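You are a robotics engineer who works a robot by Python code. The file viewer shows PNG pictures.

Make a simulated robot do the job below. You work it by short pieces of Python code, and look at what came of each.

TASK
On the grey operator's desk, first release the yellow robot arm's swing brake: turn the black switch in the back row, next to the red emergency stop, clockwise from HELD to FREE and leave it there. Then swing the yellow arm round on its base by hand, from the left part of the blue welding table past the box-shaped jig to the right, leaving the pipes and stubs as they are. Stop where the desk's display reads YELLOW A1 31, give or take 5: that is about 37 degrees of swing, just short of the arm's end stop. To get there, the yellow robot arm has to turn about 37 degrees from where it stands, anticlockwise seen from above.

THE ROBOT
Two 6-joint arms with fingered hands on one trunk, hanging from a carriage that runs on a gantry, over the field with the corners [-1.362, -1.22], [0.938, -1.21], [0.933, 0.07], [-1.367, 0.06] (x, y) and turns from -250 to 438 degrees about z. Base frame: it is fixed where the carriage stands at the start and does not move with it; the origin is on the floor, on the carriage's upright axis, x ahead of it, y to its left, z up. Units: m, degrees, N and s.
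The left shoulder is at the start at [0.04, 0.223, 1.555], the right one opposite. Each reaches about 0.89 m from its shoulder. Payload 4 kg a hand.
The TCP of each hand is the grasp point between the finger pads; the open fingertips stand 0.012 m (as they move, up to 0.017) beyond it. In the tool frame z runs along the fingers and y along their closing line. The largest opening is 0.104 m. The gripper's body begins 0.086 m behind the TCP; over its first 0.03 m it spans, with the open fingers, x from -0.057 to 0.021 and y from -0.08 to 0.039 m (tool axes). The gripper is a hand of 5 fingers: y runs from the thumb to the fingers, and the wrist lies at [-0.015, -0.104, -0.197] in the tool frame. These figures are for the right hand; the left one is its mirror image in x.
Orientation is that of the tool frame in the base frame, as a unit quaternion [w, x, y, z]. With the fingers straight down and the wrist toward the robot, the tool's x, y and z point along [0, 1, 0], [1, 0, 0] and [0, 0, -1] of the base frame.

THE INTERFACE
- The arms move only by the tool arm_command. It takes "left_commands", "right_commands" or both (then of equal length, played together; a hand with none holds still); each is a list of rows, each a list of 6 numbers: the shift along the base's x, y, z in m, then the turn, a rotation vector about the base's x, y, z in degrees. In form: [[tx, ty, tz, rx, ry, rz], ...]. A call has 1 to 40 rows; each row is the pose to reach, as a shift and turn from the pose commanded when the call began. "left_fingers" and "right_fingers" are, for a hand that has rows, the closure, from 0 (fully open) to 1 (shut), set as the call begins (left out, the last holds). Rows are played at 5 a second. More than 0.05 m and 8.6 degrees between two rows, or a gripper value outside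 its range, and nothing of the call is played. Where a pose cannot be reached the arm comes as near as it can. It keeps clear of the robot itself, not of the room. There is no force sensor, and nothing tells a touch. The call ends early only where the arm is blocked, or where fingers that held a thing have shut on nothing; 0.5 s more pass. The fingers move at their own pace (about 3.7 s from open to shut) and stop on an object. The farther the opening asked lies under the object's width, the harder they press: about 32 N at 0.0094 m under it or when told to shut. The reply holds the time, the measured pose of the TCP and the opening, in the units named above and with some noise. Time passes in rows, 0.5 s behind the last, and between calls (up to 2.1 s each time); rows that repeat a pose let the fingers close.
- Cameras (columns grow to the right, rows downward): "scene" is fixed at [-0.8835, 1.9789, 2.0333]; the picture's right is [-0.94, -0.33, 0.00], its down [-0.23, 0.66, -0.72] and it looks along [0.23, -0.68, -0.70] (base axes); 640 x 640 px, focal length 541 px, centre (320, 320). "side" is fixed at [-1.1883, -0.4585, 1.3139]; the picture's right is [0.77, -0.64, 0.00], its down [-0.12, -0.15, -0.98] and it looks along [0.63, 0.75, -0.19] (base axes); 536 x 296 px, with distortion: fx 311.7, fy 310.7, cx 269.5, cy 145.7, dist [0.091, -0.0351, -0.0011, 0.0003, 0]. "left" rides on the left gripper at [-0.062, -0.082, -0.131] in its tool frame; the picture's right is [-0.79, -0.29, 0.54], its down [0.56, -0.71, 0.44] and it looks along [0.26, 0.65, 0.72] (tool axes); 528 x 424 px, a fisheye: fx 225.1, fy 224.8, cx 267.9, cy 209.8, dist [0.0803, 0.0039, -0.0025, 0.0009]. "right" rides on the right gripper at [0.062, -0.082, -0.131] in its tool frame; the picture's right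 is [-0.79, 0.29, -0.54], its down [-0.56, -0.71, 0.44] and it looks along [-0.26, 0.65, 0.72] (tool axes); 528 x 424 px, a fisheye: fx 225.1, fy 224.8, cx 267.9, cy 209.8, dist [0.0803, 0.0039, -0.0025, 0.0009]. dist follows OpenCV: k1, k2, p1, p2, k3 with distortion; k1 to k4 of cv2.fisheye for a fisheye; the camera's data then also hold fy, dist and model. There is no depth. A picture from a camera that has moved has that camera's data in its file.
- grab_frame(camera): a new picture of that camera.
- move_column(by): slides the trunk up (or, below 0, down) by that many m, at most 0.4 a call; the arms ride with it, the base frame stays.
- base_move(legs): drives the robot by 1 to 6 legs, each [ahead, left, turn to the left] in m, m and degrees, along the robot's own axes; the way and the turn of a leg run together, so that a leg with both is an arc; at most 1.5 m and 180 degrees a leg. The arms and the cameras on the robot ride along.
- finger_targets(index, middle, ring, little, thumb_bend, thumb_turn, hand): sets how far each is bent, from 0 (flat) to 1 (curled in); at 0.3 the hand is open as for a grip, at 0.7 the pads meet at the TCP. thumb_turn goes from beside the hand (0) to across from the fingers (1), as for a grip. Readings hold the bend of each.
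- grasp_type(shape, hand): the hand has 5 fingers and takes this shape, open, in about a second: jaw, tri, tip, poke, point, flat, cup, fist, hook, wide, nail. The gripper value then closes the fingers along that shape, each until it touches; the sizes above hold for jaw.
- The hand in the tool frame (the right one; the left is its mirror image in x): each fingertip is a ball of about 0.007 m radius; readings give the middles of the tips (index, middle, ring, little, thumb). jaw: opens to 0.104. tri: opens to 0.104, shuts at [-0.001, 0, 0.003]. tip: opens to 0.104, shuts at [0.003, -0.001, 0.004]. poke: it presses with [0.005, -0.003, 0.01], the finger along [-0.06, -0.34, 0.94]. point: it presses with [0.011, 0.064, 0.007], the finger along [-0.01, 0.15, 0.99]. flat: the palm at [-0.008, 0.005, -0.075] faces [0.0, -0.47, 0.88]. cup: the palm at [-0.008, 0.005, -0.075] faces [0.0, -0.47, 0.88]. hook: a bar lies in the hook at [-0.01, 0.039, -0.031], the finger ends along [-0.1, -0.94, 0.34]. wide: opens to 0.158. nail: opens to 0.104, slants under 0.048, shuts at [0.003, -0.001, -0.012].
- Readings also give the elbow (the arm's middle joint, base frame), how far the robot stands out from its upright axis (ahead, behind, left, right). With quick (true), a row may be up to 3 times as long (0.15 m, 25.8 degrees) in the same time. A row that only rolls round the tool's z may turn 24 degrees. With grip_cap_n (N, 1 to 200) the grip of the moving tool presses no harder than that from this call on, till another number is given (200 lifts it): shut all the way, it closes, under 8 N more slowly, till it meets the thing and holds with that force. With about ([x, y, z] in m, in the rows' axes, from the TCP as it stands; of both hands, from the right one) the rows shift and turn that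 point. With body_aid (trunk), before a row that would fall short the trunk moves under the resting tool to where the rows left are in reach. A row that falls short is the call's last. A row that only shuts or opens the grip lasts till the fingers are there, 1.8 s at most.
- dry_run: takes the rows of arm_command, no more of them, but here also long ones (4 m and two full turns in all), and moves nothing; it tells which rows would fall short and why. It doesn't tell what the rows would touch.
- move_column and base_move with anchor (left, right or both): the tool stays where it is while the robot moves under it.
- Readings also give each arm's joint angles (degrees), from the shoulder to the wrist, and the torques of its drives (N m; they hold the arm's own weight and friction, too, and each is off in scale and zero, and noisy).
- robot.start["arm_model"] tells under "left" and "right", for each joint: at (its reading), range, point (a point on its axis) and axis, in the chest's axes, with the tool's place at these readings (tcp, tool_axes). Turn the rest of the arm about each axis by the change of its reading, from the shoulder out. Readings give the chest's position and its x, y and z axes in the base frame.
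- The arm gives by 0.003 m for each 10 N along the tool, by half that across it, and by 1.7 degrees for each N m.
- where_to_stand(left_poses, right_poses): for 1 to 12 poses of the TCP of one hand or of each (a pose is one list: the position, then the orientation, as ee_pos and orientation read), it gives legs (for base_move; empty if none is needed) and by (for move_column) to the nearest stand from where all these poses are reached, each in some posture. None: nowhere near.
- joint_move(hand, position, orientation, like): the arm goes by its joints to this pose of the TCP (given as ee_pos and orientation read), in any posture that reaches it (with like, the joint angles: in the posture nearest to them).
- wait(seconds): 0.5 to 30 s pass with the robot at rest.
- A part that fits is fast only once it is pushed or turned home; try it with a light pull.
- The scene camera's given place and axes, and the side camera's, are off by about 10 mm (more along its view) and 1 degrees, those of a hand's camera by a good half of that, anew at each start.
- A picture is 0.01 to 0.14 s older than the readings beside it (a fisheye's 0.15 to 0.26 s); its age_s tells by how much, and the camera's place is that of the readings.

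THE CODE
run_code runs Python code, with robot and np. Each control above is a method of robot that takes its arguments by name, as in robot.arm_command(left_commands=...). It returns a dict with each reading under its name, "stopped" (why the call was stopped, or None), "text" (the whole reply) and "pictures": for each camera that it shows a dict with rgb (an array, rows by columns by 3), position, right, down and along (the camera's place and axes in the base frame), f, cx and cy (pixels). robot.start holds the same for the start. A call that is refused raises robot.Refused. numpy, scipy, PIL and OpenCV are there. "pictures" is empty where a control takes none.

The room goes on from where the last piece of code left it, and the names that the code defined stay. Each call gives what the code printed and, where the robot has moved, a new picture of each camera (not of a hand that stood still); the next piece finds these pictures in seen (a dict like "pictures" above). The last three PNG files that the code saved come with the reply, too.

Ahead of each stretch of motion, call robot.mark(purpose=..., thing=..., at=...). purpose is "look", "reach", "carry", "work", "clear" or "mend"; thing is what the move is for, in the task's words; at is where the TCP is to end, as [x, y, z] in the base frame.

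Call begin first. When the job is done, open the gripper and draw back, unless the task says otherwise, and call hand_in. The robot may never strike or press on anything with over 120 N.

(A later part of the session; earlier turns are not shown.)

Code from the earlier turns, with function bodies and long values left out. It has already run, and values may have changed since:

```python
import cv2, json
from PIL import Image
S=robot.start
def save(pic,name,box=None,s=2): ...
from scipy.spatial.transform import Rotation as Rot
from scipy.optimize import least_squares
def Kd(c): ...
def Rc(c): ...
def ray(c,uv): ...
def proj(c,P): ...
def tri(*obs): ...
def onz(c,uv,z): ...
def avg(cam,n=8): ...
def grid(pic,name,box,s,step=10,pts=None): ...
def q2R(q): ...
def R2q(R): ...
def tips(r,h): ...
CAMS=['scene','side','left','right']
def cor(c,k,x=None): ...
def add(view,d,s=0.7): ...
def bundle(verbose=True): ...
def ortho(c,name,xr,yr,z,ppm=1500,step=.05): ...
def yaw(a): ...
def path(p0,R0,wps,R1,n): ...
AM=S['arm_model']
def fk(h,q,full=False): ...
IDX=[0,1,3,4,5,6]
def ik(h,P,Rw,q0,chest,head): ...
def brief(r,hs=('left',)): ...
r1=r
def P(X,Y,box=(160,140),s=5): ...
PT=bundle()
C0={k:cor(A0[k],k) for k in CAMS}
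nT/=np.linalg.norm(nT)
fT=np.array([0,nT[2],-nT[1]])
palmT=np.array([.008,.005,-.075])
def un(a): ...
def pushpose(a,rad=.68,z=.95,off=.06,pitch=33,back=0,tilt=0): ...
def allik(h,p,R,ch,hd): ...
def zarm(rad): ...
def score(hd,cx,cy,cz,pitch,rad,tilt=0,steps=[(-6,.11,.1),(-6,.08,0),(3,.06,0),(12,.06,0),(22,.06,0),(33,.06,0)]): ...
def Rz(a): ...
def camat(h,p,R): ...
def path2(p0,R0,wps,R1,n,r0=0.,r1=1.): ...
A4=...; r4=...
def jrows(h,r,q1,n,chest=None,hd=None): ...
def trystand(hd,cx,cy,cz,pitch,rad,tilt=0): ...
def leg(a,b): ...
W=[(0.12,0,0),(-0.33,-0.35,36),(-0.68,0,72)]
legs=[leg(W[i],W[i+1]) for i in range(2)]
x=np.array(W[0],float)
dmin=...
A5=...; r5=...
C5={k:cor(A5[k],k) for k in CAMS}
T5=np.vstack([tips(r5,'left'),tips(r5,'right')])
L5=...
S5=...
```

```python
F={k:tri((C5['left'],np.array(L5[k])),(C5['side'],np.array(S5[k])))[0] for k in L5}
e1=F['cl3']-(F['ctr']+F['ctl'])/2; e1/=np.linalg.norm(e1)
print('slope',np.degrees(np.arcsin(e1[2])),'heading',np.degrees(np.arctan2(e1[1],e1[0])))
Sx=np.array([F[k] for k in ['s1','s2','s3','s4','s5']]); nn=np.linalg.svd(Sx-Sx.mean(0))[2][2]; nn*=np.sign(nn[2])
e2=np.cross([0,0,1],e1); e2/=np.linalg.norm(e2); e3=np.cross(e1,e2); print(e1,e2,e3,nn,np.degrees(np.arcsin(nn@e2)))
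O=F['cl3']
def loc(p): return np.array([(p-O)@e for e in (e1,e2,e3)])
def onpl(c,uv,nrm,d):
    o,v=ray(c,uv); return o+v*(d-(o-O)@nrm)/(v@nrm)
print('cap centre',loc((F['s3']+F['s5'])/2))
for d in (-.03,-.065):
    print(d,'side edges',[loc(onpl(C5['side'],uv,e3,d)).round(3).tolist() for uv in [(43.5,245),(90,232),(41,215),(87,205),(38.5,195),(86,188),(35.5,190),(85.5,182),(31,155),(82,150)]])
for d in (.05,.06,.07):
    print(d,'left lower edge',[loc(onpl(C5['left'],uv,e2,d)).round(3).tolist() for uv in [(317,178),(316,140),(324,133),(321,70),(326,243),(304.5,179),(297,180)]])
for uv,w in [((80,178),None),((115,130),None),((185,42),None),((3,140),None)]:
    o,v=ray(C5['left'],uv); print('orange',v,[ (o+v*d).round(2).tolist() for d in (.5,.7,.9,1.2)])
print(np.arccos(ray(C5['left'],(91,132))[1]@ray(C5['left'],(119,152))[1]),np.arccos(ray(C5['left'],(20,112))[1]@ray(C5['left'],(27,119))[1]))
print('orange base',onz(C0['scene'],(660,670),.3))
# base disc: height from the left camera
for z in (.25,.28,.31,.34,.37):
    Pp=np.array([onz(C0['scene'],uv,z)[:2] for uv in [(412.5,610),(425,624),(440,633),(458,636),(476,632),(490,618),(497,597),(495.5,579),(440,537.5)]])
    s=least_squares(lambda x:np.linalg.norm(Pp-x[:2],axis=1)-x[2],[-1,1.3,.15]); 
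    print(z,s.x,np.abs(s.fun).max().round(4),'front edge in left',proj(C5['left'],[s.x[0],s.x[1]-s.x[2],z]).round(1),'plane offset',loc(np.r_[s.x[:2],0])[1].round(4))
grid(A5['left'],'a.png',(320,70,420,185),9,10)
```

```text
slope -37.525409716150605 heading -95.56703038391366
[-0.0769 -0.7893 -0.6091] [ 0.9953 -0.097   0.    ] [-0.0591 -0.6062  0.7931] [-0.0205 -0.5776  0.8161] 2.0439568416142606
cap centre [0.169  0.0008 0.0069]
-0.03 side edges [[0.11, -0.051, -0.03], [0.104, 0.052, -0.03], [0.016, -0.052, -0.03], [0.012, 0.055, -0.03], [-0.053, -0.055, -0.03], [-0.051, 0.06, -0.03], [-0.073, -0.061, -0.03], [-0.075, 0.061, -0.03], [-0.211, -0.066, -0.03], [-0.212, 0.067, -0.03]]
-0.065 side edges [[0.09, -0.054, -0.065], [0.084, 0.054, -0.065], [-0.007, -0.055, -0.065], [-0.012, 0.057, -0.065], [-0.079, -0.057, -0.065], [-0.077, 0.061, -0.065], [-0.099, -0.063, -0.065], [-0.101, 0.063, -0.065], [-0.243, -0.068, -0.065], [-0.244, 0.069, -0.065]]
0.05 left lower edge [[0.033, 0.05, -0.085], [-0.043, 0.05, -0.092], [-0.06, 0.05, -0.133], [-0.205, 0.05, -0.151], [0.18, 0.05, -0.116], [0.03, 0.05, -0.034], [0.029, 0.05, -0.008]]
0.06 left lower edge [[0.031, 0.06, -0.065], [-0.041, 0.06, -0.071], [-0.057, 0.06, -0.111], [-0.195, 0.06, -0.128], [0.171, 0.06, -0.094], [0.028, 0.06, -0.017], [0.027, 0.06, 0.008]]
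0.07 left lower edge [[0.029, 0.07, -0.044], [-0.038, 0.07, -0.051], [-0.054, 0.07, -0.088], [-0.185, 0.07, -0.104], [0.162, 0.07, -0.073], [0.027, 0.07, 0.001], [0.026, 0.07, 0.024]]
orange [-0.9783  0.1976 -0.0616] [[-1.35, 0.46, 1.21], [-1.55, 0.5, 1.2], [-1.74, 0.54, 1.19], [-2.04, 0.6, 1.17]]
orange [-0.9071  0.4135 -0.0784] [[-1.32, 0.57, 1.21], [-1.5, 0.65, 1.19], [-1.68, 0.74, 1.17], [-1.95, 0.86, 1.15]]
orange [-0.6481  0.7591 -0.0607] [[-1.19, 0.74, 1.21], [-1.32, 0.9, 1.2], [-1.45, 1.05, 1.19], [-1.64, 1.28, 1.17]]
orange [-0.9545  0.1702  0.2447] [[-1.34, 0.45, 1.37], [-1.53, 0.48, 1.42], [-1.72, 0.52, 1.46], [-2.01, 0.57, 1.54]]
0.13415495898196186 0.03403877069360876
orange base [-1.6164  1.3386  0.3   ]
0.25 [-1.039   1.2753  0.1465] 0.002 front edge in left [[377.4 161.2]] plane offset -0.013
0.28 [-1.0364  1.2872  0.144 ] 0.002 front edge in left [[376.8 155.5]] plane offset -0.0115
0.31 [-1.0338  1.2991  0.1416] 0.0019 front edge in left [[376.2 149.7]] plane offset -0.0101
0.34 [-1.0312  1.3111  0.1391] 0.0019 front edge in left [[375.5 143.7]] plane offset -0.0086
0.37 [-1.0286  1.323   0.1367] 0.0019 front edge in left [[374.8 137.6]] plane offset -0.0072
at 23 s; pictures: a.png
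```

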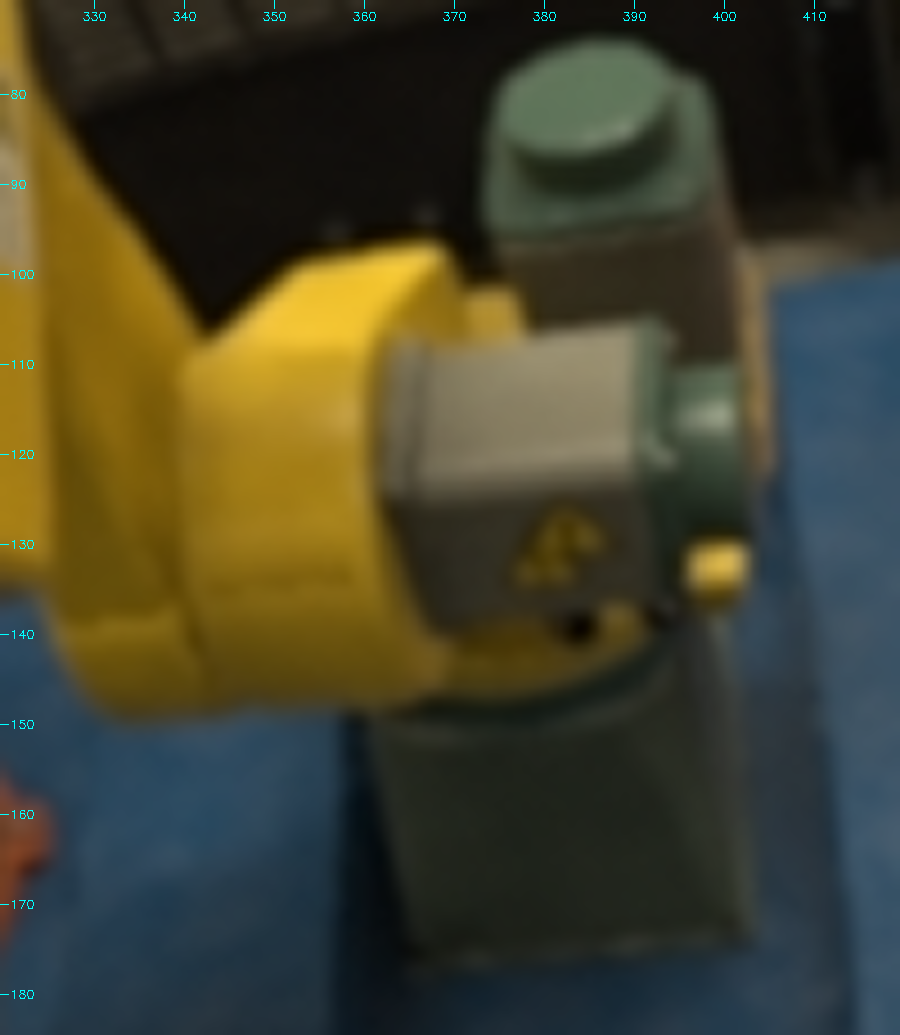

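```python
AX=np.array([-1.025,1.307,0])
PC=O+e1*.01-e3*.04; RAD=np.linalg.norm((PC-AX)[:2]); A0deg=np.degrees(np.arctan2((PC-AX)[1],(PC-AX)[0]))+90; ZC=PC[2]; print(PC,RAD,A0deg)
def boxd(p,lo,hi):
    l=loc(p); return np.linalg.norm(np.maximum(0,np.maximum(np.array(lo)-l,l-np.array(hi))))
def ydist(p): return min(boxd(p,[-.07,-.056,-.08],[.22,.056,.008]),boxd(p,[-.6,-.075,-.13],[-.07,.075,.008]))
HP=np.array([[-.02,.113,-.02],[.01,.113,-.015],[.06,.09,-.03],[-.049,.03,-.06],[.008,.005,-.075],[-.062,-.082,-.131],[.015,-.087,-.106],[0,-.06,.005]])
HD=np.degrees(np.arctan2(r5['chest axes'][0][1],r5['chest axes'][0][0])); CH=np.array(r5['chest position']); print(HD)
q0=np.array(r5['left_joint angles'])
for cz,pitch in [(1.33,30),(1.31,30),(1.33,35)]:
    ch=np.r_[CH[:2],cz]; q=np.array([10,55,0,60,90,-70,60.]); qs=[]
    for a,off in [(A0deg,.11),(A0deg,.054),(5,.054),(15,.054),(25,.054),(32,.054),(32,.11)]:
        p,R=pushpose(a,rad=RAD,z=ZC,off=off,pitch=pitch,back=.01); q,e,pts=ik('left',p,R,q,ch,HD); qs.append(q); print('  ',round(a),q.round(),round(e,3),'elbow',pts[3].round(2),'wrist',pts[5].round(2))
    ds=[]
    for s in np.linspace(0,1,13):
        p,R,pts=fk('left',q0+(qs[0]-q0)*s,True); Pw=CH+Rz(HD).apply(p+HP[:-1]@R.T); ds.append(min(ydist(x) for x in Pw))
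    print(cz,pitch,np.round(ds,3))
```

```text
[-1.0919  0.5991  0.953 ] 0.7110983249522751 -5.398826469294178
71.39110968269729
   -5 [ -4.  68.   0.  69. 105. -56.  63.] 0.0 elbow [-1.18  0.23  1.2 ] wrist [-1.27  0.53  1.09]
   -5 [-12.  70.   0.  83. 101. -47.  75.] 0.0 elbow [-1.19  0.22  1.21] wrist [-1.21  0.52  1.09]
   5 [-11.  54.   0. 106.  57. -51. 118.] 0.0 elbow [-1.15  0.19  1.12] wrist [-1.07  0.5   1.09]
   15 [  4.  21.   0. 107.  24. -72. 123.] 0.0 elbow [-0.99  0.2   1.01] wrist [-0.92  0.51  1.09]
   25 [ 18.  -3.   0.  93.  -4. -72. 127.] 0.0 elbow [-0.82  0.23  1.01] wrist [-0.79  0.54  1.09]
   32 [ 28. -12.   0.  74. -19. -65. 138.] 0.0 elbow [-0.76  0.27  1.05] wrist [-0.7   0.57  1.09]
   32 [ 21.  -9.   0.  86. -14. -69. 135.] 0.0 elbow [-0.79  0.24  1.02] wrist [-0.74  0.54  1.09]
1.33 30 [0.156 0.114 0.077 0.048 0.026 0.01  0.    0.    0.    0.    0.    0.001 0.038]
   -5 [ -8.  72.   0.  72. 109. -54.  65.] 0.0 elbow [-1.19  0.23  1.2 ] wrist [-1.27  0.53  1.09]
   -5 [-15.  75.   0.  86. 106. -44.  76.] 0.0 elbow [-1.2   0.22  1.22] wrist [-1.21  0.52  1.09]
   5 [-12.  58.   0. 108.  59. -50. 121.] 0.0 elbow [-1.16  0.2   1.12] wrist [-1.07  0.5   1.09]
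   15 [  5.  22.   0. 110.  25. -75. 125.] 0.0 elbow [-0.99  0.21  0.99] wrist [-0.92  0.51  1.09]
   25 [ 19.  -4.   0.  95.  -4. -76. 126.] 0.0 elbow [-0.82  0.24  0.99] wrist [-0.79  0.54  1.09]
   32 [ 29. -13.   0.  76. -19. -68. 137.] 0.0 elbow [-0.75  0.27  1.03] wrist [-0.7   0.57  1.09]
   32 [ 22.  -9.   0.  89. -14. -73. 134.] 0.0 elbow [-0.78  0.24  1.01] wrist [-0.74  0.54  1.09]
1.31 30 [0.156 0.114 0.078 0.05  0.027 0.009 0.    0.    0.    0.    0.    0.01  0.048]
   -5 [ -8.  70.   0.  71. 111. -50.  58.] 0.0 elbow [-1.19  0.23  1.21] wrist [-1.27  0.52  1.08]
   -5 [-16.  72.   0.  85. 106. -40.  70.] 0.0 elbow [-1.2   0.22  1.22] wrist [-1.21  0.51  1.08]
   5 [-14.  53.   0. 107.  53. -45. 118.] 0.0 elbow [-1.15  0.18  1.12] wrist [-1.06  0.49  1.08]
   15 [  2.  20.   0. 108.  20. -67. 122.] 0.0 elbow [-0.98  0.19  1.01] wrist [-0.92  0.5   1.08]
   25 [ 16.  -5.   0.  93.  -8. -67. 126.] 0.0 elbow [-0.82  0.22  1.01] wrist [-0.78  0.53  1.08]
   32 [ 27. -13.   0.  73. -24. -60. 139.] 0.0 elbow [-0.76  0.26  1.04] wrist [-0.69  0.56  1.08]
   32 [ 19. -10.   0.  86. -19. -64. 134.] 0.0 elbow [-0.78  0.23  1.02] wrist [-0.74  0.53  1.08]
1.33 35 [0.156 0.113 0.077 0.052 0.034 0.021 0.005 0.    0.    0.    0.    0.    0.037]
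at 23 s; pictures: none, as the robot has not moved
```

```python
from scipy.optimize import minimize
pL=np.array(r5['left_ee_pos']); RL=q2R(r5['left_orientation'])
def plan(cz,pitch):
    ch=np.r_[CH[:2],cz]; q=np.array([10,55,0,60,90,-70,60.]); qs=[]; prow=[]
    for a,off in [(A0deg,.115),(A0deg,.054),(0,.054),(5,.054),(10,.054),(15,.054),(20,.054),(25,.054),(29,.054),(32,.054),(34,.054),(32,.11)]:
        p,R=pushpose(a,rad=RAD,z=ZC,off=off,pitch=pitch,back=.01); q,e,pts=ik('left',p,R,q,ch,HD); qs.append(q)
        prow.append(list(map(float,np.r_[p+[0,0,CH[2]-cz]-pL,np.degrees((R*RL.inv()).as_rotvec())])))
    q1=qs[0]
    def qq(x,s):
        d=np.zeros(7); d[IDX]=x; return q0+(q1-q0)*s+4*s*(1-s)*d
    def ev(x):
        ds=[];Ps=[];Rs=[]
        for s in np.linspace(0,1,15):
            p,R,pts=fk('left',qq(x,s),True); Pw=CH+Rz(HD).apply(p+HP[:-1]@R.T); ds.append(min(ydist(y) for y in Pw[:4])); Ps.append(Pw[4]); Rs.append(R)
        Rs=Rot.from_matrix(np.array(Rs))
        return np.array(ds),np.array(Ps),(Rs[1:]*Rs[:-1].inv()).magnitude()
    def cost(x):
        ds,Ps,an=ev(x); return 200*np.sum(np.maximum(0,.062-ds)**2)+14*np.sum(np.diff(Ps,axis=0)**2)+.7*np.sum(an**2)+1e-5*np.sum(x**2)
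    x=minimize(lambda x:cost(x*20),np.zeros(6),method='BFGS',options=dict(maxiter=25)).x*20
    ds,Ps,an=ev(x); print(cz,pitch,x.round(),ds.round(3),np.degrees(an.sum()).round(),qs[0].round(),qs[-3].round()); print(Ps[::2].round(2).tolist())
    n=15; t=np.arange(1,n+1)/n; s=.5*t+.5*t*t*(3-2*t); p0,R0=fk('left',q0); rows=[]
    for a in s:
        p,R=fk('left',qq(x,a)); rows.append(np.r_[Rz(HD).apply(p-p0),Rz(HD).apply(np.degrees(Rot.from_matrix(R@R0.T).as_rotvec()))])
    rows=np.array(rows); rows+=np.outer(s,np.array(prow[0])-rows[-1]); rows=rows.tolist()
    dd=np.diff(np.array([[0]*6]+rows),axis=0); print(np.linalg.norm(dd[:,:3],axis=1).max(),np.linalg.norm(dd[:,3:],axis=1).max())
    print(robot.dry_run(left_commands=rows+prow)['text'].split('\n')[0][:250])
    return rows
PL={k:plan(*k) for k in [(1.34,25),(1.36,22)]}
```

```text
1.34 25 [-8. 24. 12.  2.  0. 34.] [0.156 0.136 0.118 0.102 0.088 0.077 0.069 0.063 0.061 0.065 0.071 0.073 0.07  0.059 0.04 ] 81.0 [  3.  64.   0.  64.  97. -65.  65.] [ 29. -11.   0.  72. -14. -67. 139.]
[[-0.97, 0.39, 1.18], [-1.0, 0.44, 1.18], [-1.04, 0.48, 1.17], [-1.09, 0.51, 1.17], [-1.13, 0.54, 1.18], [-1.17, 0.57, 1.19], [-1.2, 0.59, 1.19], [-1.21, 0.61, 1.18]]
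0.02953548583098651 7.556793018306912
every row is in reach
1.36 22 [ 11. -18.  29.   3. -41.  15.] [0.156 0.157 0.163 0.177 0.194 0.207 0.214 0.212 0.2   0.18  0.15  0.108 0.054 0.    0.038] 116.0 [  9.  59.   0.  59.  90. -70.  64.] [ 30. -10.   0.  69. -10. -66. 139.]
[[-0.97, 0.39, 1.18], [-0.92, 0.4, 1.2], [-0.88, 0.42, 1.2], [-0.85, 0.45, 1.2], [-0.85, 0.48, 1.18], [-0.9, 0.52, 1.16], [-1.0, 0.57, 1.13], [-1.21, 0.61, 1.16]]
0.07965975767320091 11.733438170051226
left hand would fall short: row 7 (row 7: joint 5 at its end (1 is at the shoulder); short by 0.008 m and 3.0 degrees; another posture of the arm reaches the last pose; with body_aid the robot looks for a place from which the rows are in reach)
at 23 s; pictures: scene, side
```

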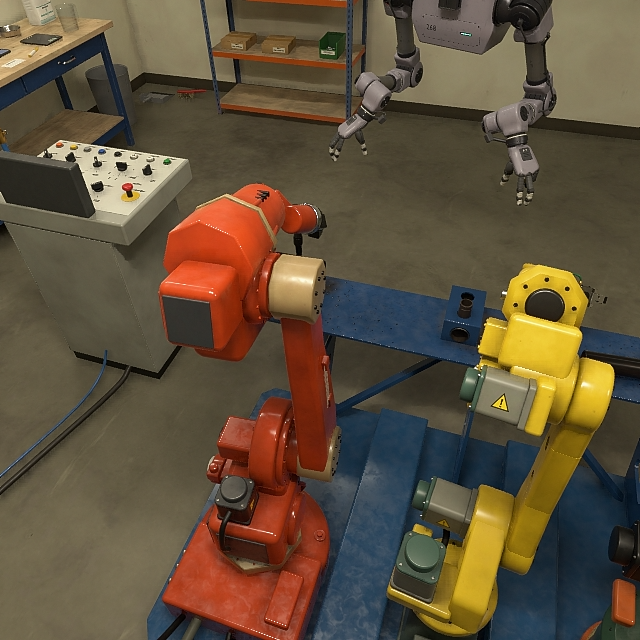

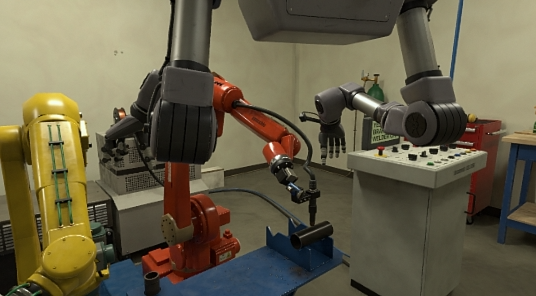

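```python
CZ,PITCH=1.34,25
ppre,Rpre=pushpose(A0deg,rad=RAD,z=ZC,off=.115,pitch=PITCH,back=.01)
robot.mark(purpose='reach',thing='yellow robot arm',at=ppre.tolist())
r=robot.grasp_type(shape='flat',hand='left'); print(r['left_fingertips'],r['left_bend'])
r=robot.arm_command(left_commands=PL[(CZ,PITCH)],left_fingers=0.0); brief(r); print(r['left_fingertips'],r['left_bend'])
ft=np.array(r['left_fingertips'])-palmT; print('f',ft@fT,'n',ft@nT)
r6=r; A6={k:avg(k,4) for k in ['left','scene','side']}; C6={k:cor(A6[k],k) for k in A6}
model=np.array([O+e1*a+e2*b+e3*c_ for a in (-.06,.01,.1) for b,c_ in [(-.054,-.015),(-.054,-.04),(-.054,-.07)]]+list(F.values()))
grid(C6['left'],'a.png',(100,20,528,424),2.5,20,np.vstack([model,tips(r,'left')]))
grid(C6['side'],'b.png',(0,40,220,296),4,20,np.vstack([model,tips(r,'left')]))
grid(C6['scene'],'c.png',(500,80,640,330),4,20,tips(r,'left'))
```

```text
[[-0.0156, 0.0947, -0.0229], [0.0099, 0.1039, -0.0171], [0.0338, 0.0892, -0.0156], [0.0578, 0.0694, -0.0308], [-0.049, 0.0501, -0.0455]] [0.0, 0.02, 0.08, 0.11, 0.71, 0.06]
t 27.4 stopped None base [-0.6893, 0.0065, 71.2] chest [-0.6866, 0.0046, 1.5547]
left [-1.1352, 0.6184, 1.1518] [-84.  -26.8 136.4] open 0.0 q [2.7, 63.8, 0.0, 64.6, 97.1, -64.7, 64.8] tau [7.02, 16.99, 0.3, 3.56, -0.26, 0.4, 0.01]
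[[-0.015, 0.0923, -0.0205], [0.0098, 0.1063, -0.0186], [0.0345, 0.0976, -0.024], [0.0589, 0.075, -0.0355], [-0.0407, 0.0567, -0.0472]] [0.01, 0.0, 0.0, 0.0, 0.7, 0.0]
f [0.1027 0.1159 0.1057 0.0804 0.0587] n [0.0069 0.002  0.0014 0.0019 0.0002]
at 27 s; pictures: scene, left, side, a.png, b.png, c.png
```

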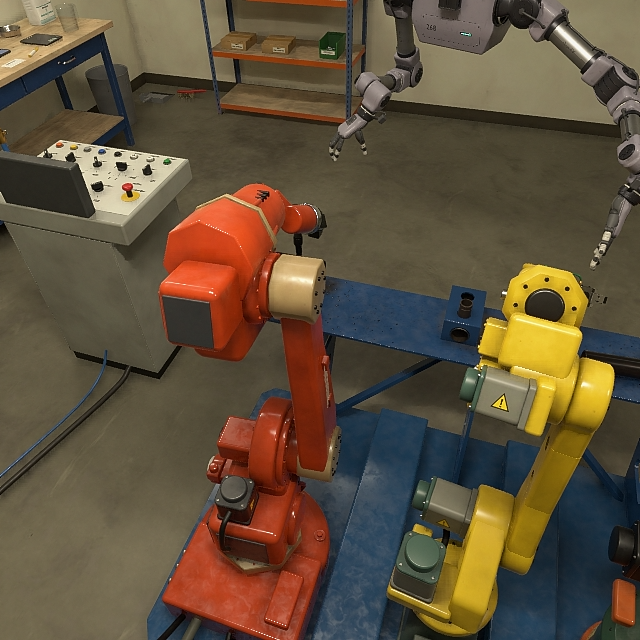

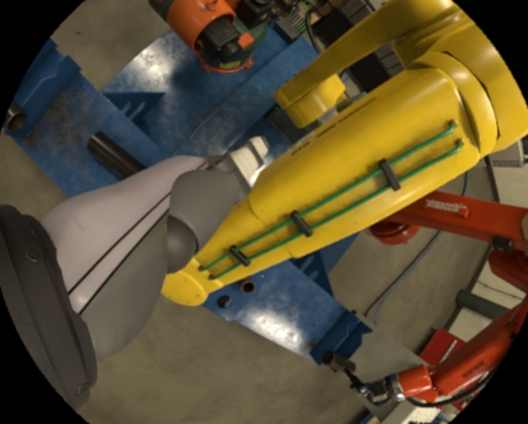

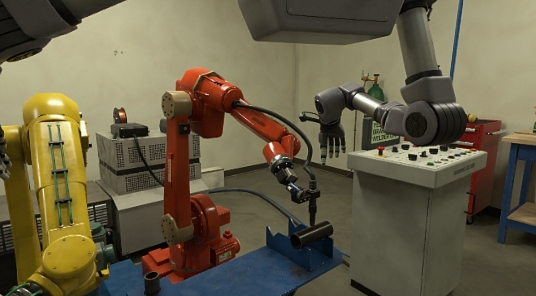

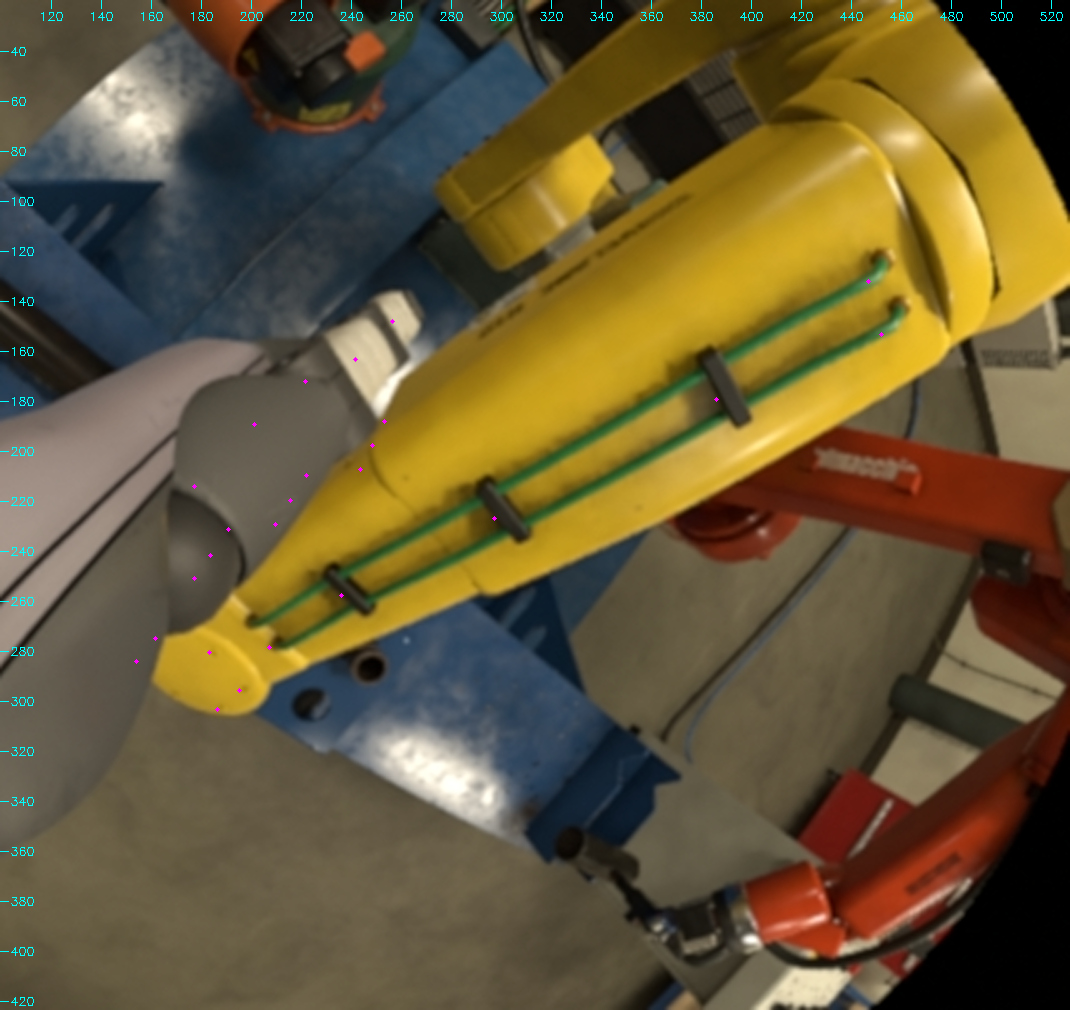

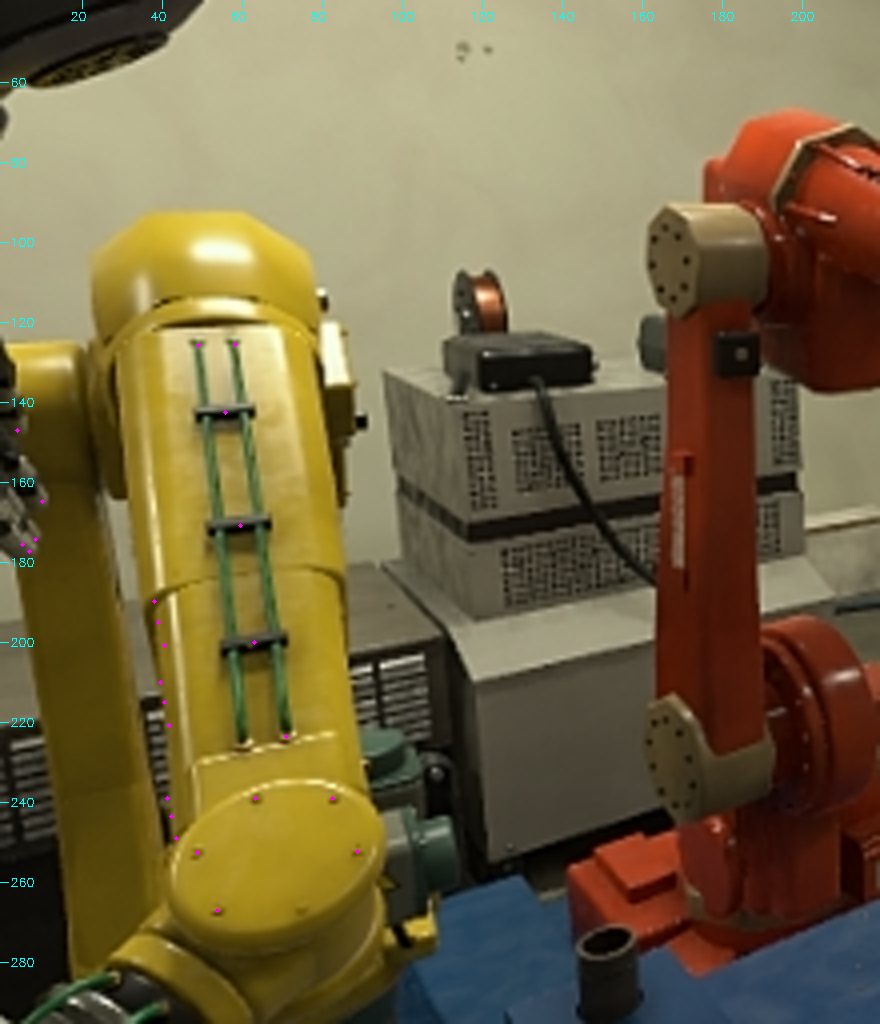

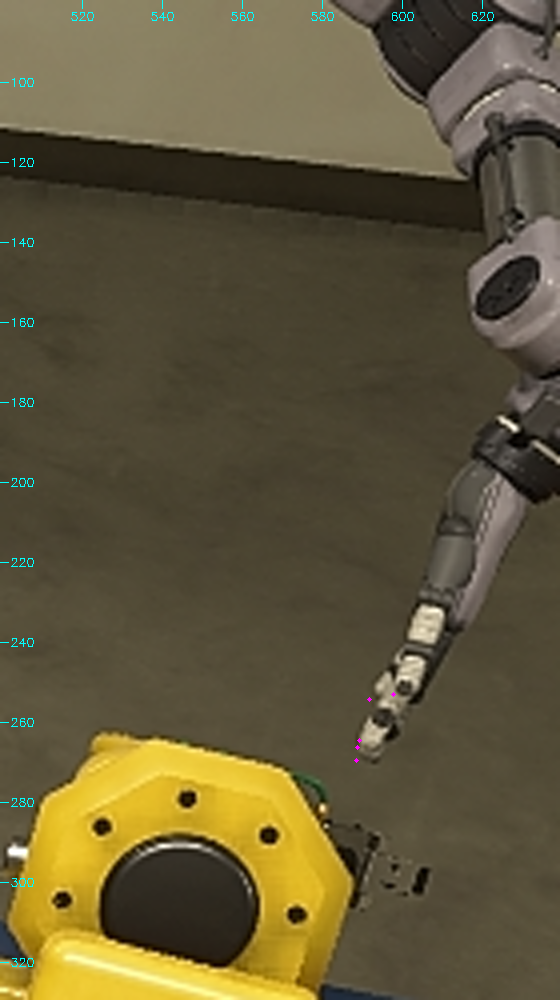

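```python
r=robot.move_column(by=float(CZ-r6['chest position'][2])); brief(r,('left','right'))
r7=r; A7={k:avg(k,6) for k in CAMS}; C7={k:cor(A7[k],k) for k in A7}
pal=np.array(r['left_ee_pos'])+q2R(r['left_orientation']).apply(palmT); print('palm',pal,loc(pal))
grid(C7['side'],'b.png',(0,40,220,296),4,20,np.vstack([model,tips(r,'left'),pal]))
def disp(c,name=None,y=.632):
    xs=np.arange(.47,.88,.0004); zs=np.arange(1.13,.92,-.0004); X,Z=np.meshgrid(xs,zs)
    uv=proj(c,np.stack([X.ravel(),np.full(X.size,y),Z.ravel()],1)).astype(np.float32)
    im=cv2.remap(c['rgb'],uv[:,0].reshape(X.shape),uv[:,1].reshape(X.shape),cv2.INTER_LANCZOS4)
    im=cv2.resize(im,None,fx=.5,fy=.5,interpolation=cv2.INTER_AREA)
    if name: Image.fromarray(im).save(name)
    return im
Image.fromarray(np.vstack([np.hstack([disp(cor(A4['left'],'left')),disp(cor(A4['side'],'side'))]),np.hstack([disp(C7['right']),disp(C5['right'])])])).save('c.png')
```

```text
t 30.6 stopped None base [-0.6893, 0.0065, 71.2] chest [-0.6876, 0.0044, 1.3387]
left [-1.1357, 0.6184, 0.9367] [-83.7 -26.7 136.5] open 0.0 q [2.4, 63.9, 0.0, 65.0, 97.1, -64.5, 65.1] tau [7.86, 16.78, 0.43, 2.63, -0.31, 0.31, -0.03]
right [-0.3797, 0.2266, 0.8538] [ 0.1 -0.1 33.3] open 0.104 q [-27.7, 1.5, 0.0, 133.5, 158.4, 76.4, -141.3] tau [1.13, 0.45, 1.38, 7.94, 0.47, -0.63, 0.11]
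palm [-1.2058  0.6047  0.9614] [ 0.0091 -0.1139 -0.03  ]
at 31 s; pictures: scene, right, left, side, b.png, c.png
```

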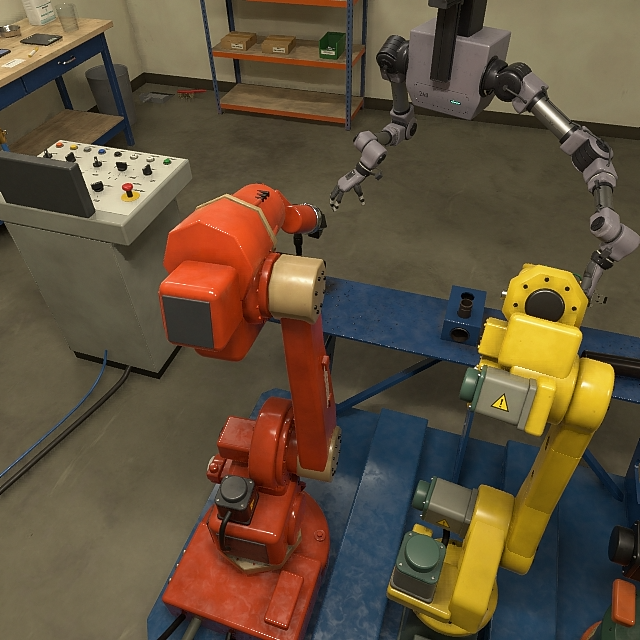

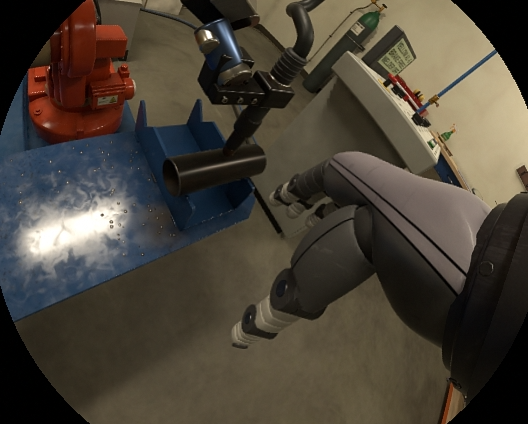

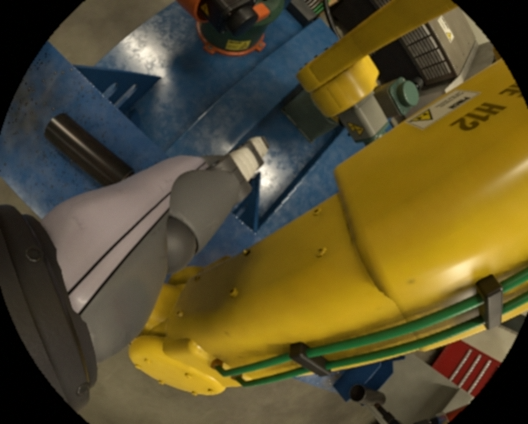

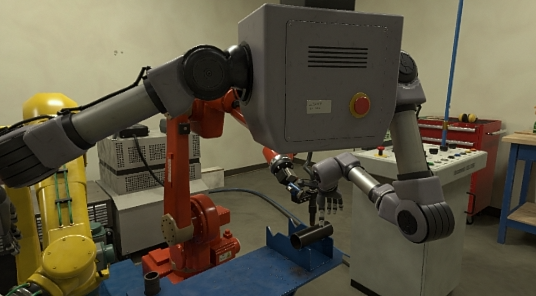

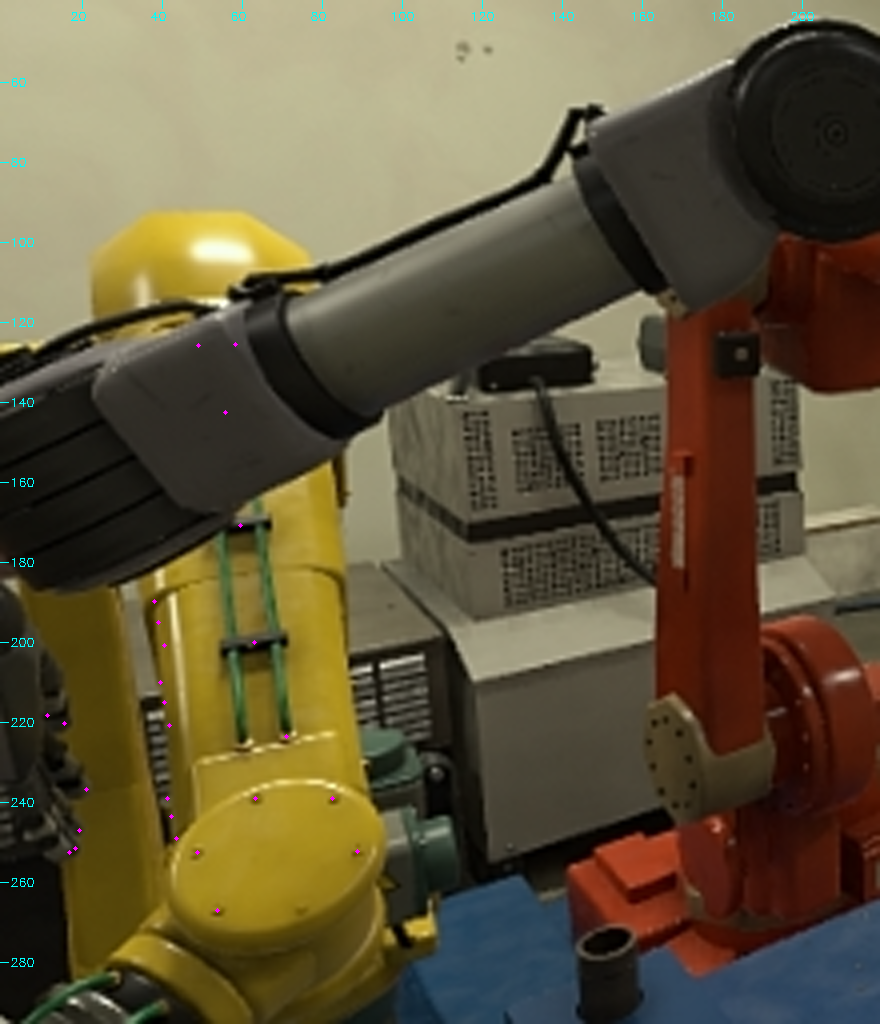

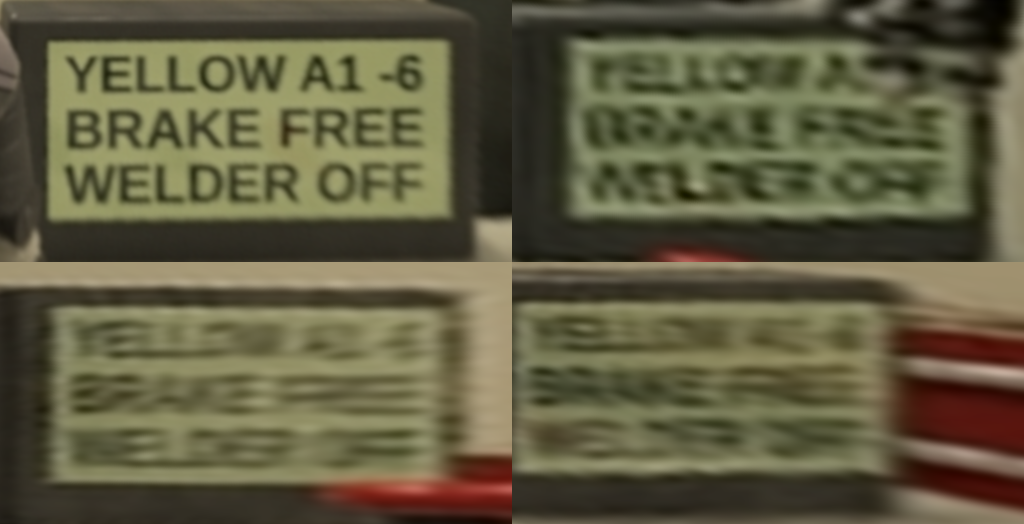

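```python
def prow(cur,tgt):
    return list(map(float,np.r_[tgt[0]-cur[0],np.degrees((tgt[1]*cur[1].inv()).as_rotvec())]))
PP=lambda a,off=.058: pushpose(a,rad=RAD,z=ZC,off=off,pitch=PITCH,back=.01)
cur=(np.array(r7['left_ee_pos']),q2R(r7['left_orientation']))
seq=[(A0deg,o) for o in (.108,.097,.086,.077,.070,.064,.058)]+[(A0deg+d,.058) for d in (.4,.8,1.2,1.6)]
rows=[prow(cur,PP(*s)) for s in seq]
robot.mark(purpose='work',thing='yellow robot arm',at=PP(A0deg+36.5)[0].tolist())
r=robot.arm_command(left_commands=rows); brief(r); cur=PP(*seq[-1]); print('err',np.array(r['left_ee_pos'])-cur[0],r['left_bend'])
r8=r; A8={k:avg(k,4) for k in ['left','scene','side']}; C8={k:cor(A8[k],k) for k in A8}
def rot(P,d): return AX+Rz(d).apply(np.array(P)-AX)
grid(C8['side'],'b.png',(0,140,160,296),6,20,np.vstack([list(F.values()),tips(r,'left')]))
```

```text
t 33.3 stopped None base [-0.6895, 0.0066, 71.2] chest [-0.6907, 0.0056, 1.339]
left [-1.0772, 0.616, 0.9412] [-86.4 -28.3 137.9] open 0.0 q [-7.4, 65.8, 0.0, 81.4, 95.8, -54.8, 80.8] tau [9.38, 9.52, 0.37, 15.29, 3.54, -1.12, -0.97]
err [-0.0166  0.0032  0.0038] [0.01, 0.0, 0.0, 0.0, 0.7, 0.0]
at 33 s; pictures: scene, right, left, side, b.png
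```

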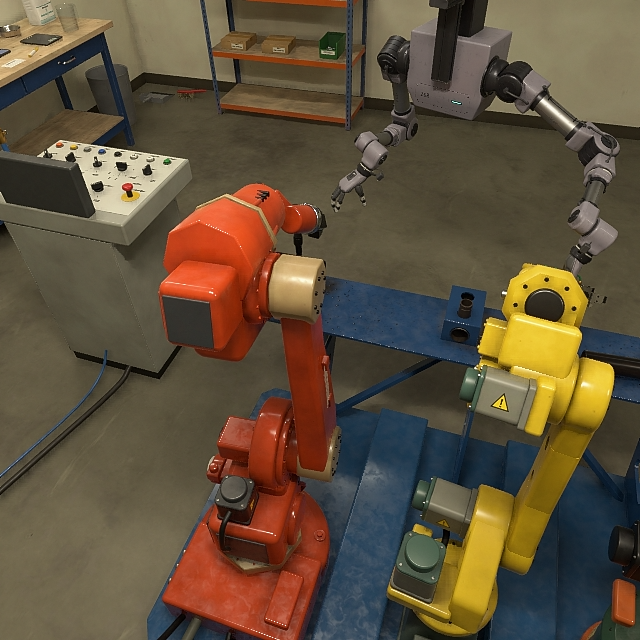

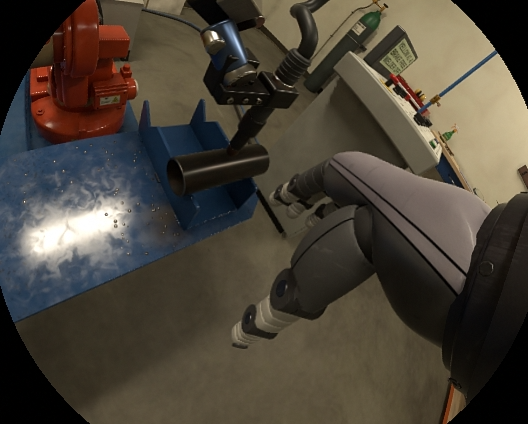

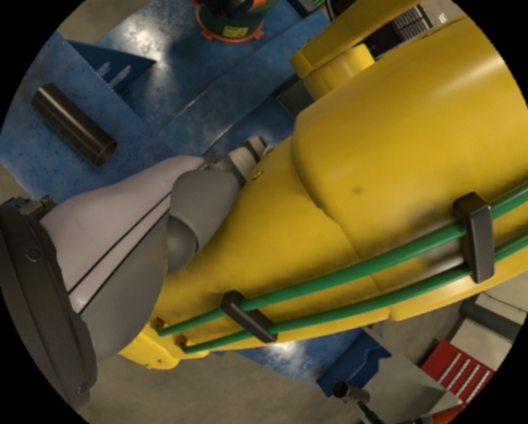

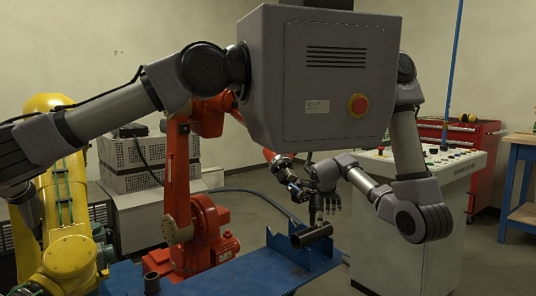

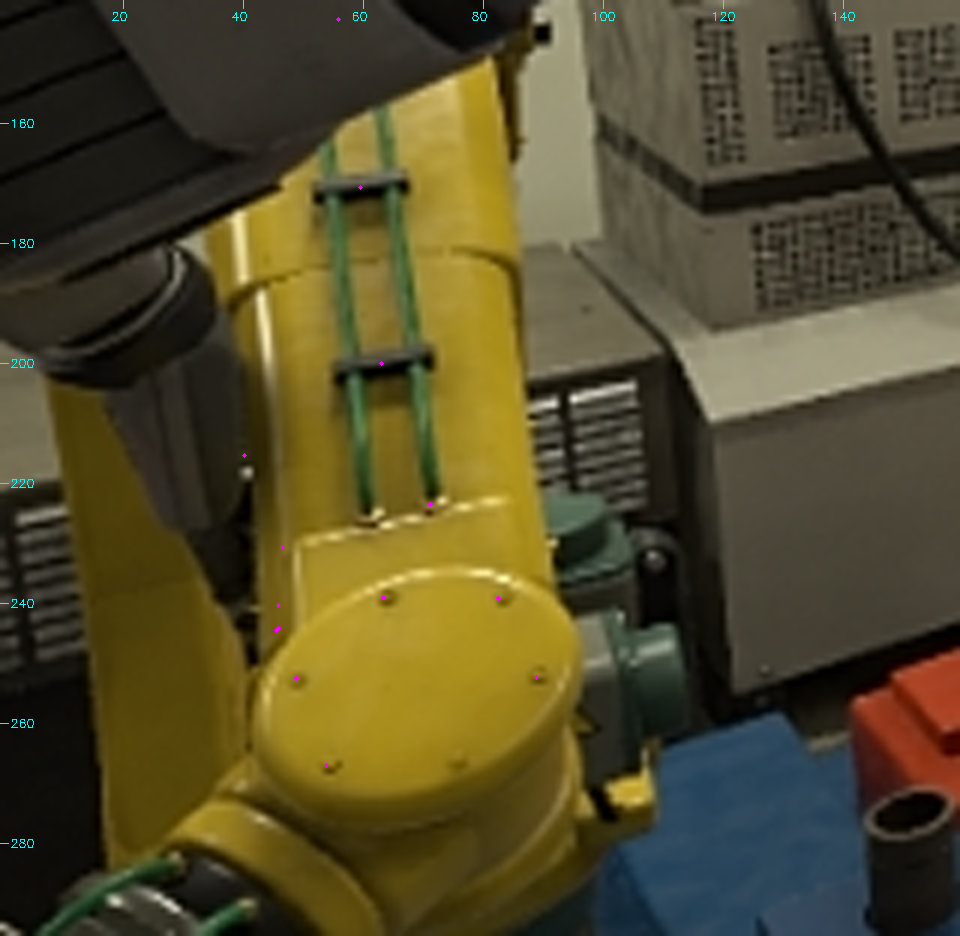

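```python
def frames(h,q):
    m=AM[h]; R=np.eye(3); t=np.zeros(3); out=[]
    for i in range(7):
        p=np.array(m['point'][i]); a=np.array(m['axis'][i])
        if np.linalg.norm(a)<.5: continue
        a=a/np.linalg.norm(a); pw=R@p+t; aw=R@a
        Ri=Rot.from_rotvec(a*np.radians(q[i]-m['at'][i])).as_matrix(); t=t+R@(p-Ri@p); R=R@Ri
        out.append((pw,aw))
    return out
def Jp(q,P,upto=6):
    return np.array([np.cross(a,P-p) if i<upto else np.zeros(3) for i,(p,a) in enumerate(frames('left',q))])
def greg(q):
    p,R,pts=fk('left',q,True)
    return np.array([Jp(q,pts[3],2)[:,2],Jp(q,pts[5],3)[:,2],Jp(q,p+R@np.array([.01,-.03,-.11]),6)[:,2],Jp(q,pts[6],5)[:,2]]).T
free=[S,r1,r4,r5,r6,r7]
Ag=np.vstack([greg(x['left_joint angles']) for x in free]); bg=np.concatenate([np.array(x['left_joint torques'])[IDX] for x in free])
wg=np.linalg.lstsq(Ag,bg,rcond=None)[0]; print(wg,(Ag@wg-bg).reshape(-1,6).round(1))
def force(r):
    q=r['left_joint angles']; p,R=fk('left',q); dt=np.array(r['left_joint torques'])[IDX]-greg(q)@wg
    w=np.array([1,1,1,2,2,2.]); J=Jp(q,p+R@palmT); f=np.linalg.lstsq(J*w[:,None],dt*w,rcond=None)[0]
    return Rz(HD).apply(f).round(1),(J@f-dt).round(1)
print(force(r8))
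pal=np.array(r8['left_ee_pos'])+q2R(r8['left_orientation']).apply(palmT); print('palm',pal,loc(pal))
g=lambda c:cv2.cvtColor(c['rgb'][228:280,44:100],cv2.COLOR_RGB2GRAY).astype(np.float32)
print(cv2.findTransformECC(g(A7['side']),g(A8['side']),np.eye(2,3,dtype=np.float32),cv2.MOTION_TRANSLATION)[1][:,2])
```

```text
[20.6664  8.7677  0.6698 12.2096] [[ 1.   0.7 -0.6 -0.  -0.3 -0.1]
 [-0.   0.8 -0.7  0.1 -0.3 -0.1]
 [ 0.7  0.4 -0.5  0.  -0.2 -0. ]
 [ 0.8  1.8 -0.5  0.2 -0.1 -0. ]
 [ 0.2 -0.1 -0.9 -0.1 -0.2 -0. ]
 [-0.7  0.1  0.  -0.  -0.1  0. ]]
(array([ 28.3, -10.4,   9.3]), array([ 0.8, -0.2, -1. ,  0.4, -0.2,  0.8]))
palm [-1.1474  0.5997  0.9641] [ 0.007  -0.0553 -0.0283]
[ 0.5057 -0.1077]
at 33 s; pictures: none, as the robot has not moved
```

```python
seq=[(A0deg+d,.058) for d in (2.0,2.45,2.9,3.3)]
rows=[prow(cur,PP(*s)) for s in seq]
r=robot.arm_command(left_commands=rows); brief(r); cur=PP(*seq[-1]); print('err',np.array(r['left_ee_pos'])-cur[0],r['left_bend'],force(r))
r9=r; A9={k:avg(k,4) for k in ['left','scene','side']}; C9={k:cor(A9[k],k) for k in A9}
pal=np.array(r['left_ee_pos'])+q2R(r['left_orientation']).apply(palmT); print('palm',pal,loc(pal))
grid(C9['side'],'b.png',(0,140,160,296),6,20,np.vstack([list(F.values()),tips(r,'left')]))
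```

```text
t 34.5 stopped None base [-0.6893, 0.0066, 71.2] chest [-0.6904, 0.0054, 1.339]
left [-1.0549, 0.6151, 0.9412] [-85.9 -30.1 139.6] open 0.0 q [-10.5, 66.0, 0.0, 87.8, 90.9, -50.6, 89.2] tau [8.84, 9.53, 0.44, 14.41, 2.71, -0.15, -0.99]
err [-0.015   0.003   0.0038] [0.01, 0.0, 0.0, 0.0, 0.33, 0.01] (array([25.4, -7.4,  6.4]), array([ 0.9, -0.2, -0.9,  0.5, -0.3,  0.9]))
palm [-1.1242  0.5963  0.9647] [ 0.0076 -0.0319 -0.0271]
at 34 s; pictures: scene, left, side, b.png
```

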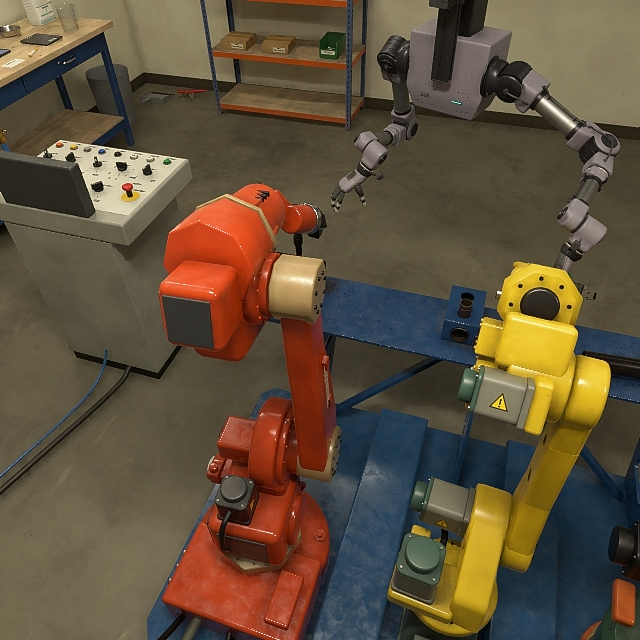

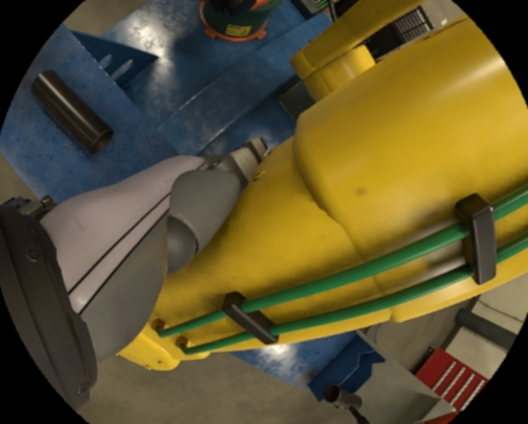

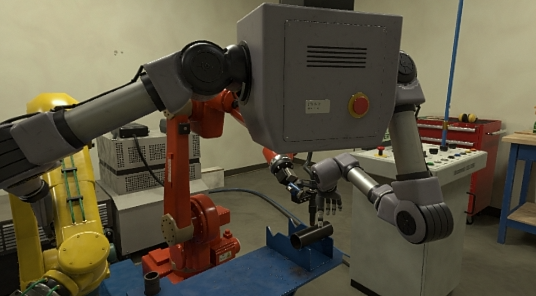

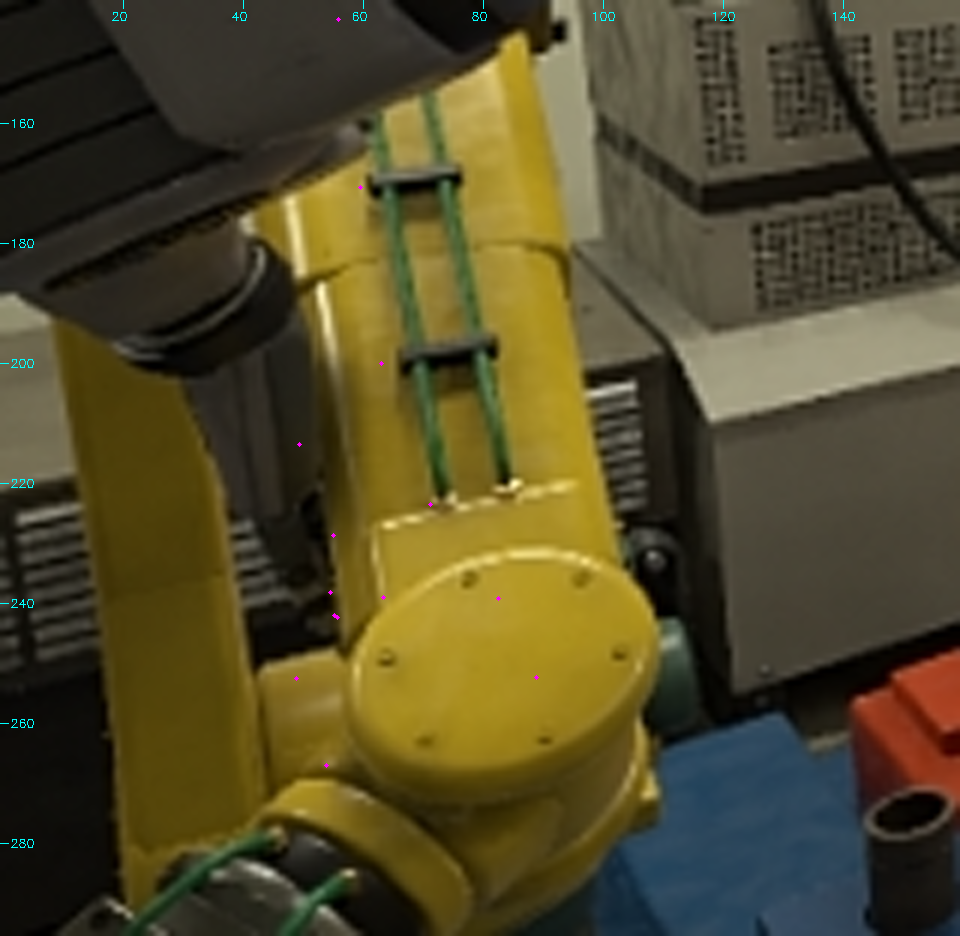

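```python
n=36; v=np.minimum(1,np.minimum((np.arange(n)+1)/4,(n-np.arange(n))/6)); ds=3.3+np.cumsum(v)/v.sum()*(37.4-3.3)
seq=[(A0deg+d,.058) for d in ds]
rows=[prow(cur,PP(*s)) for s in seq]
d=robot.dry_run(left_commands=rows)['text']; print(d[:200])
if 'fall short' not in d:
    r=robot.arm_command(left_commands=rows); brief(r); cur=PP(*seq[-1]); print('err',np.array(r['left_ee_pos'])-cur[0],r['left_bend'],force(r))
    r10=r; A10={k:avg(k,8) for k in CAMS}; C10={k:cor(A10[k],k) for k in A10}
    grid(C10['scene'],'a.png',(320,200,560,440),4,20,rot(list(F.values()),36.5))
    grid(C10['scene'],'b.png',(370,460,550,640),6,10)
    Image.fromarray(np.hstack([disp(C7['right']),disp(C10['right'])])).save('c.png')
```

```text
every row is in reach
left fingertips at the last pose, as now bent (base frame): [[-0.723, 0.728, 0.879], [-0.718, 0.711, 0.857], [-0.704, 0.688, 0.855], [-0.686, 0.661, 0.868], [-0.731, 0.728, 0.929
t 42.2 stopped None base [-0.6894, 0.0065, 71.2] chest [-0.6903, 0.0028, 1.3402]
left [-0.6621, 0.7138, 0.9361] [  71.3   54.6 -137.9] open 0.0 q [26.8, -10.5, 0.0, 76.1, -14.0, -67.7, 139.6] tau [23.22, -11.11, 0.53, 7.17, 1.87, 3.58, -0.95]
err [-0.0143 -0.0094 -0.0013] [0.01, 0.0, 0.0, 0.0, 0.72, 0.0] (array([22.6, 17.4, -1.1]), array([-0.2,  0.1,  0.2,  0.1,  0.2,  0.8]))
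at 42 s; pictures: scene, right, left, side, a.png, b.png, c.png
```

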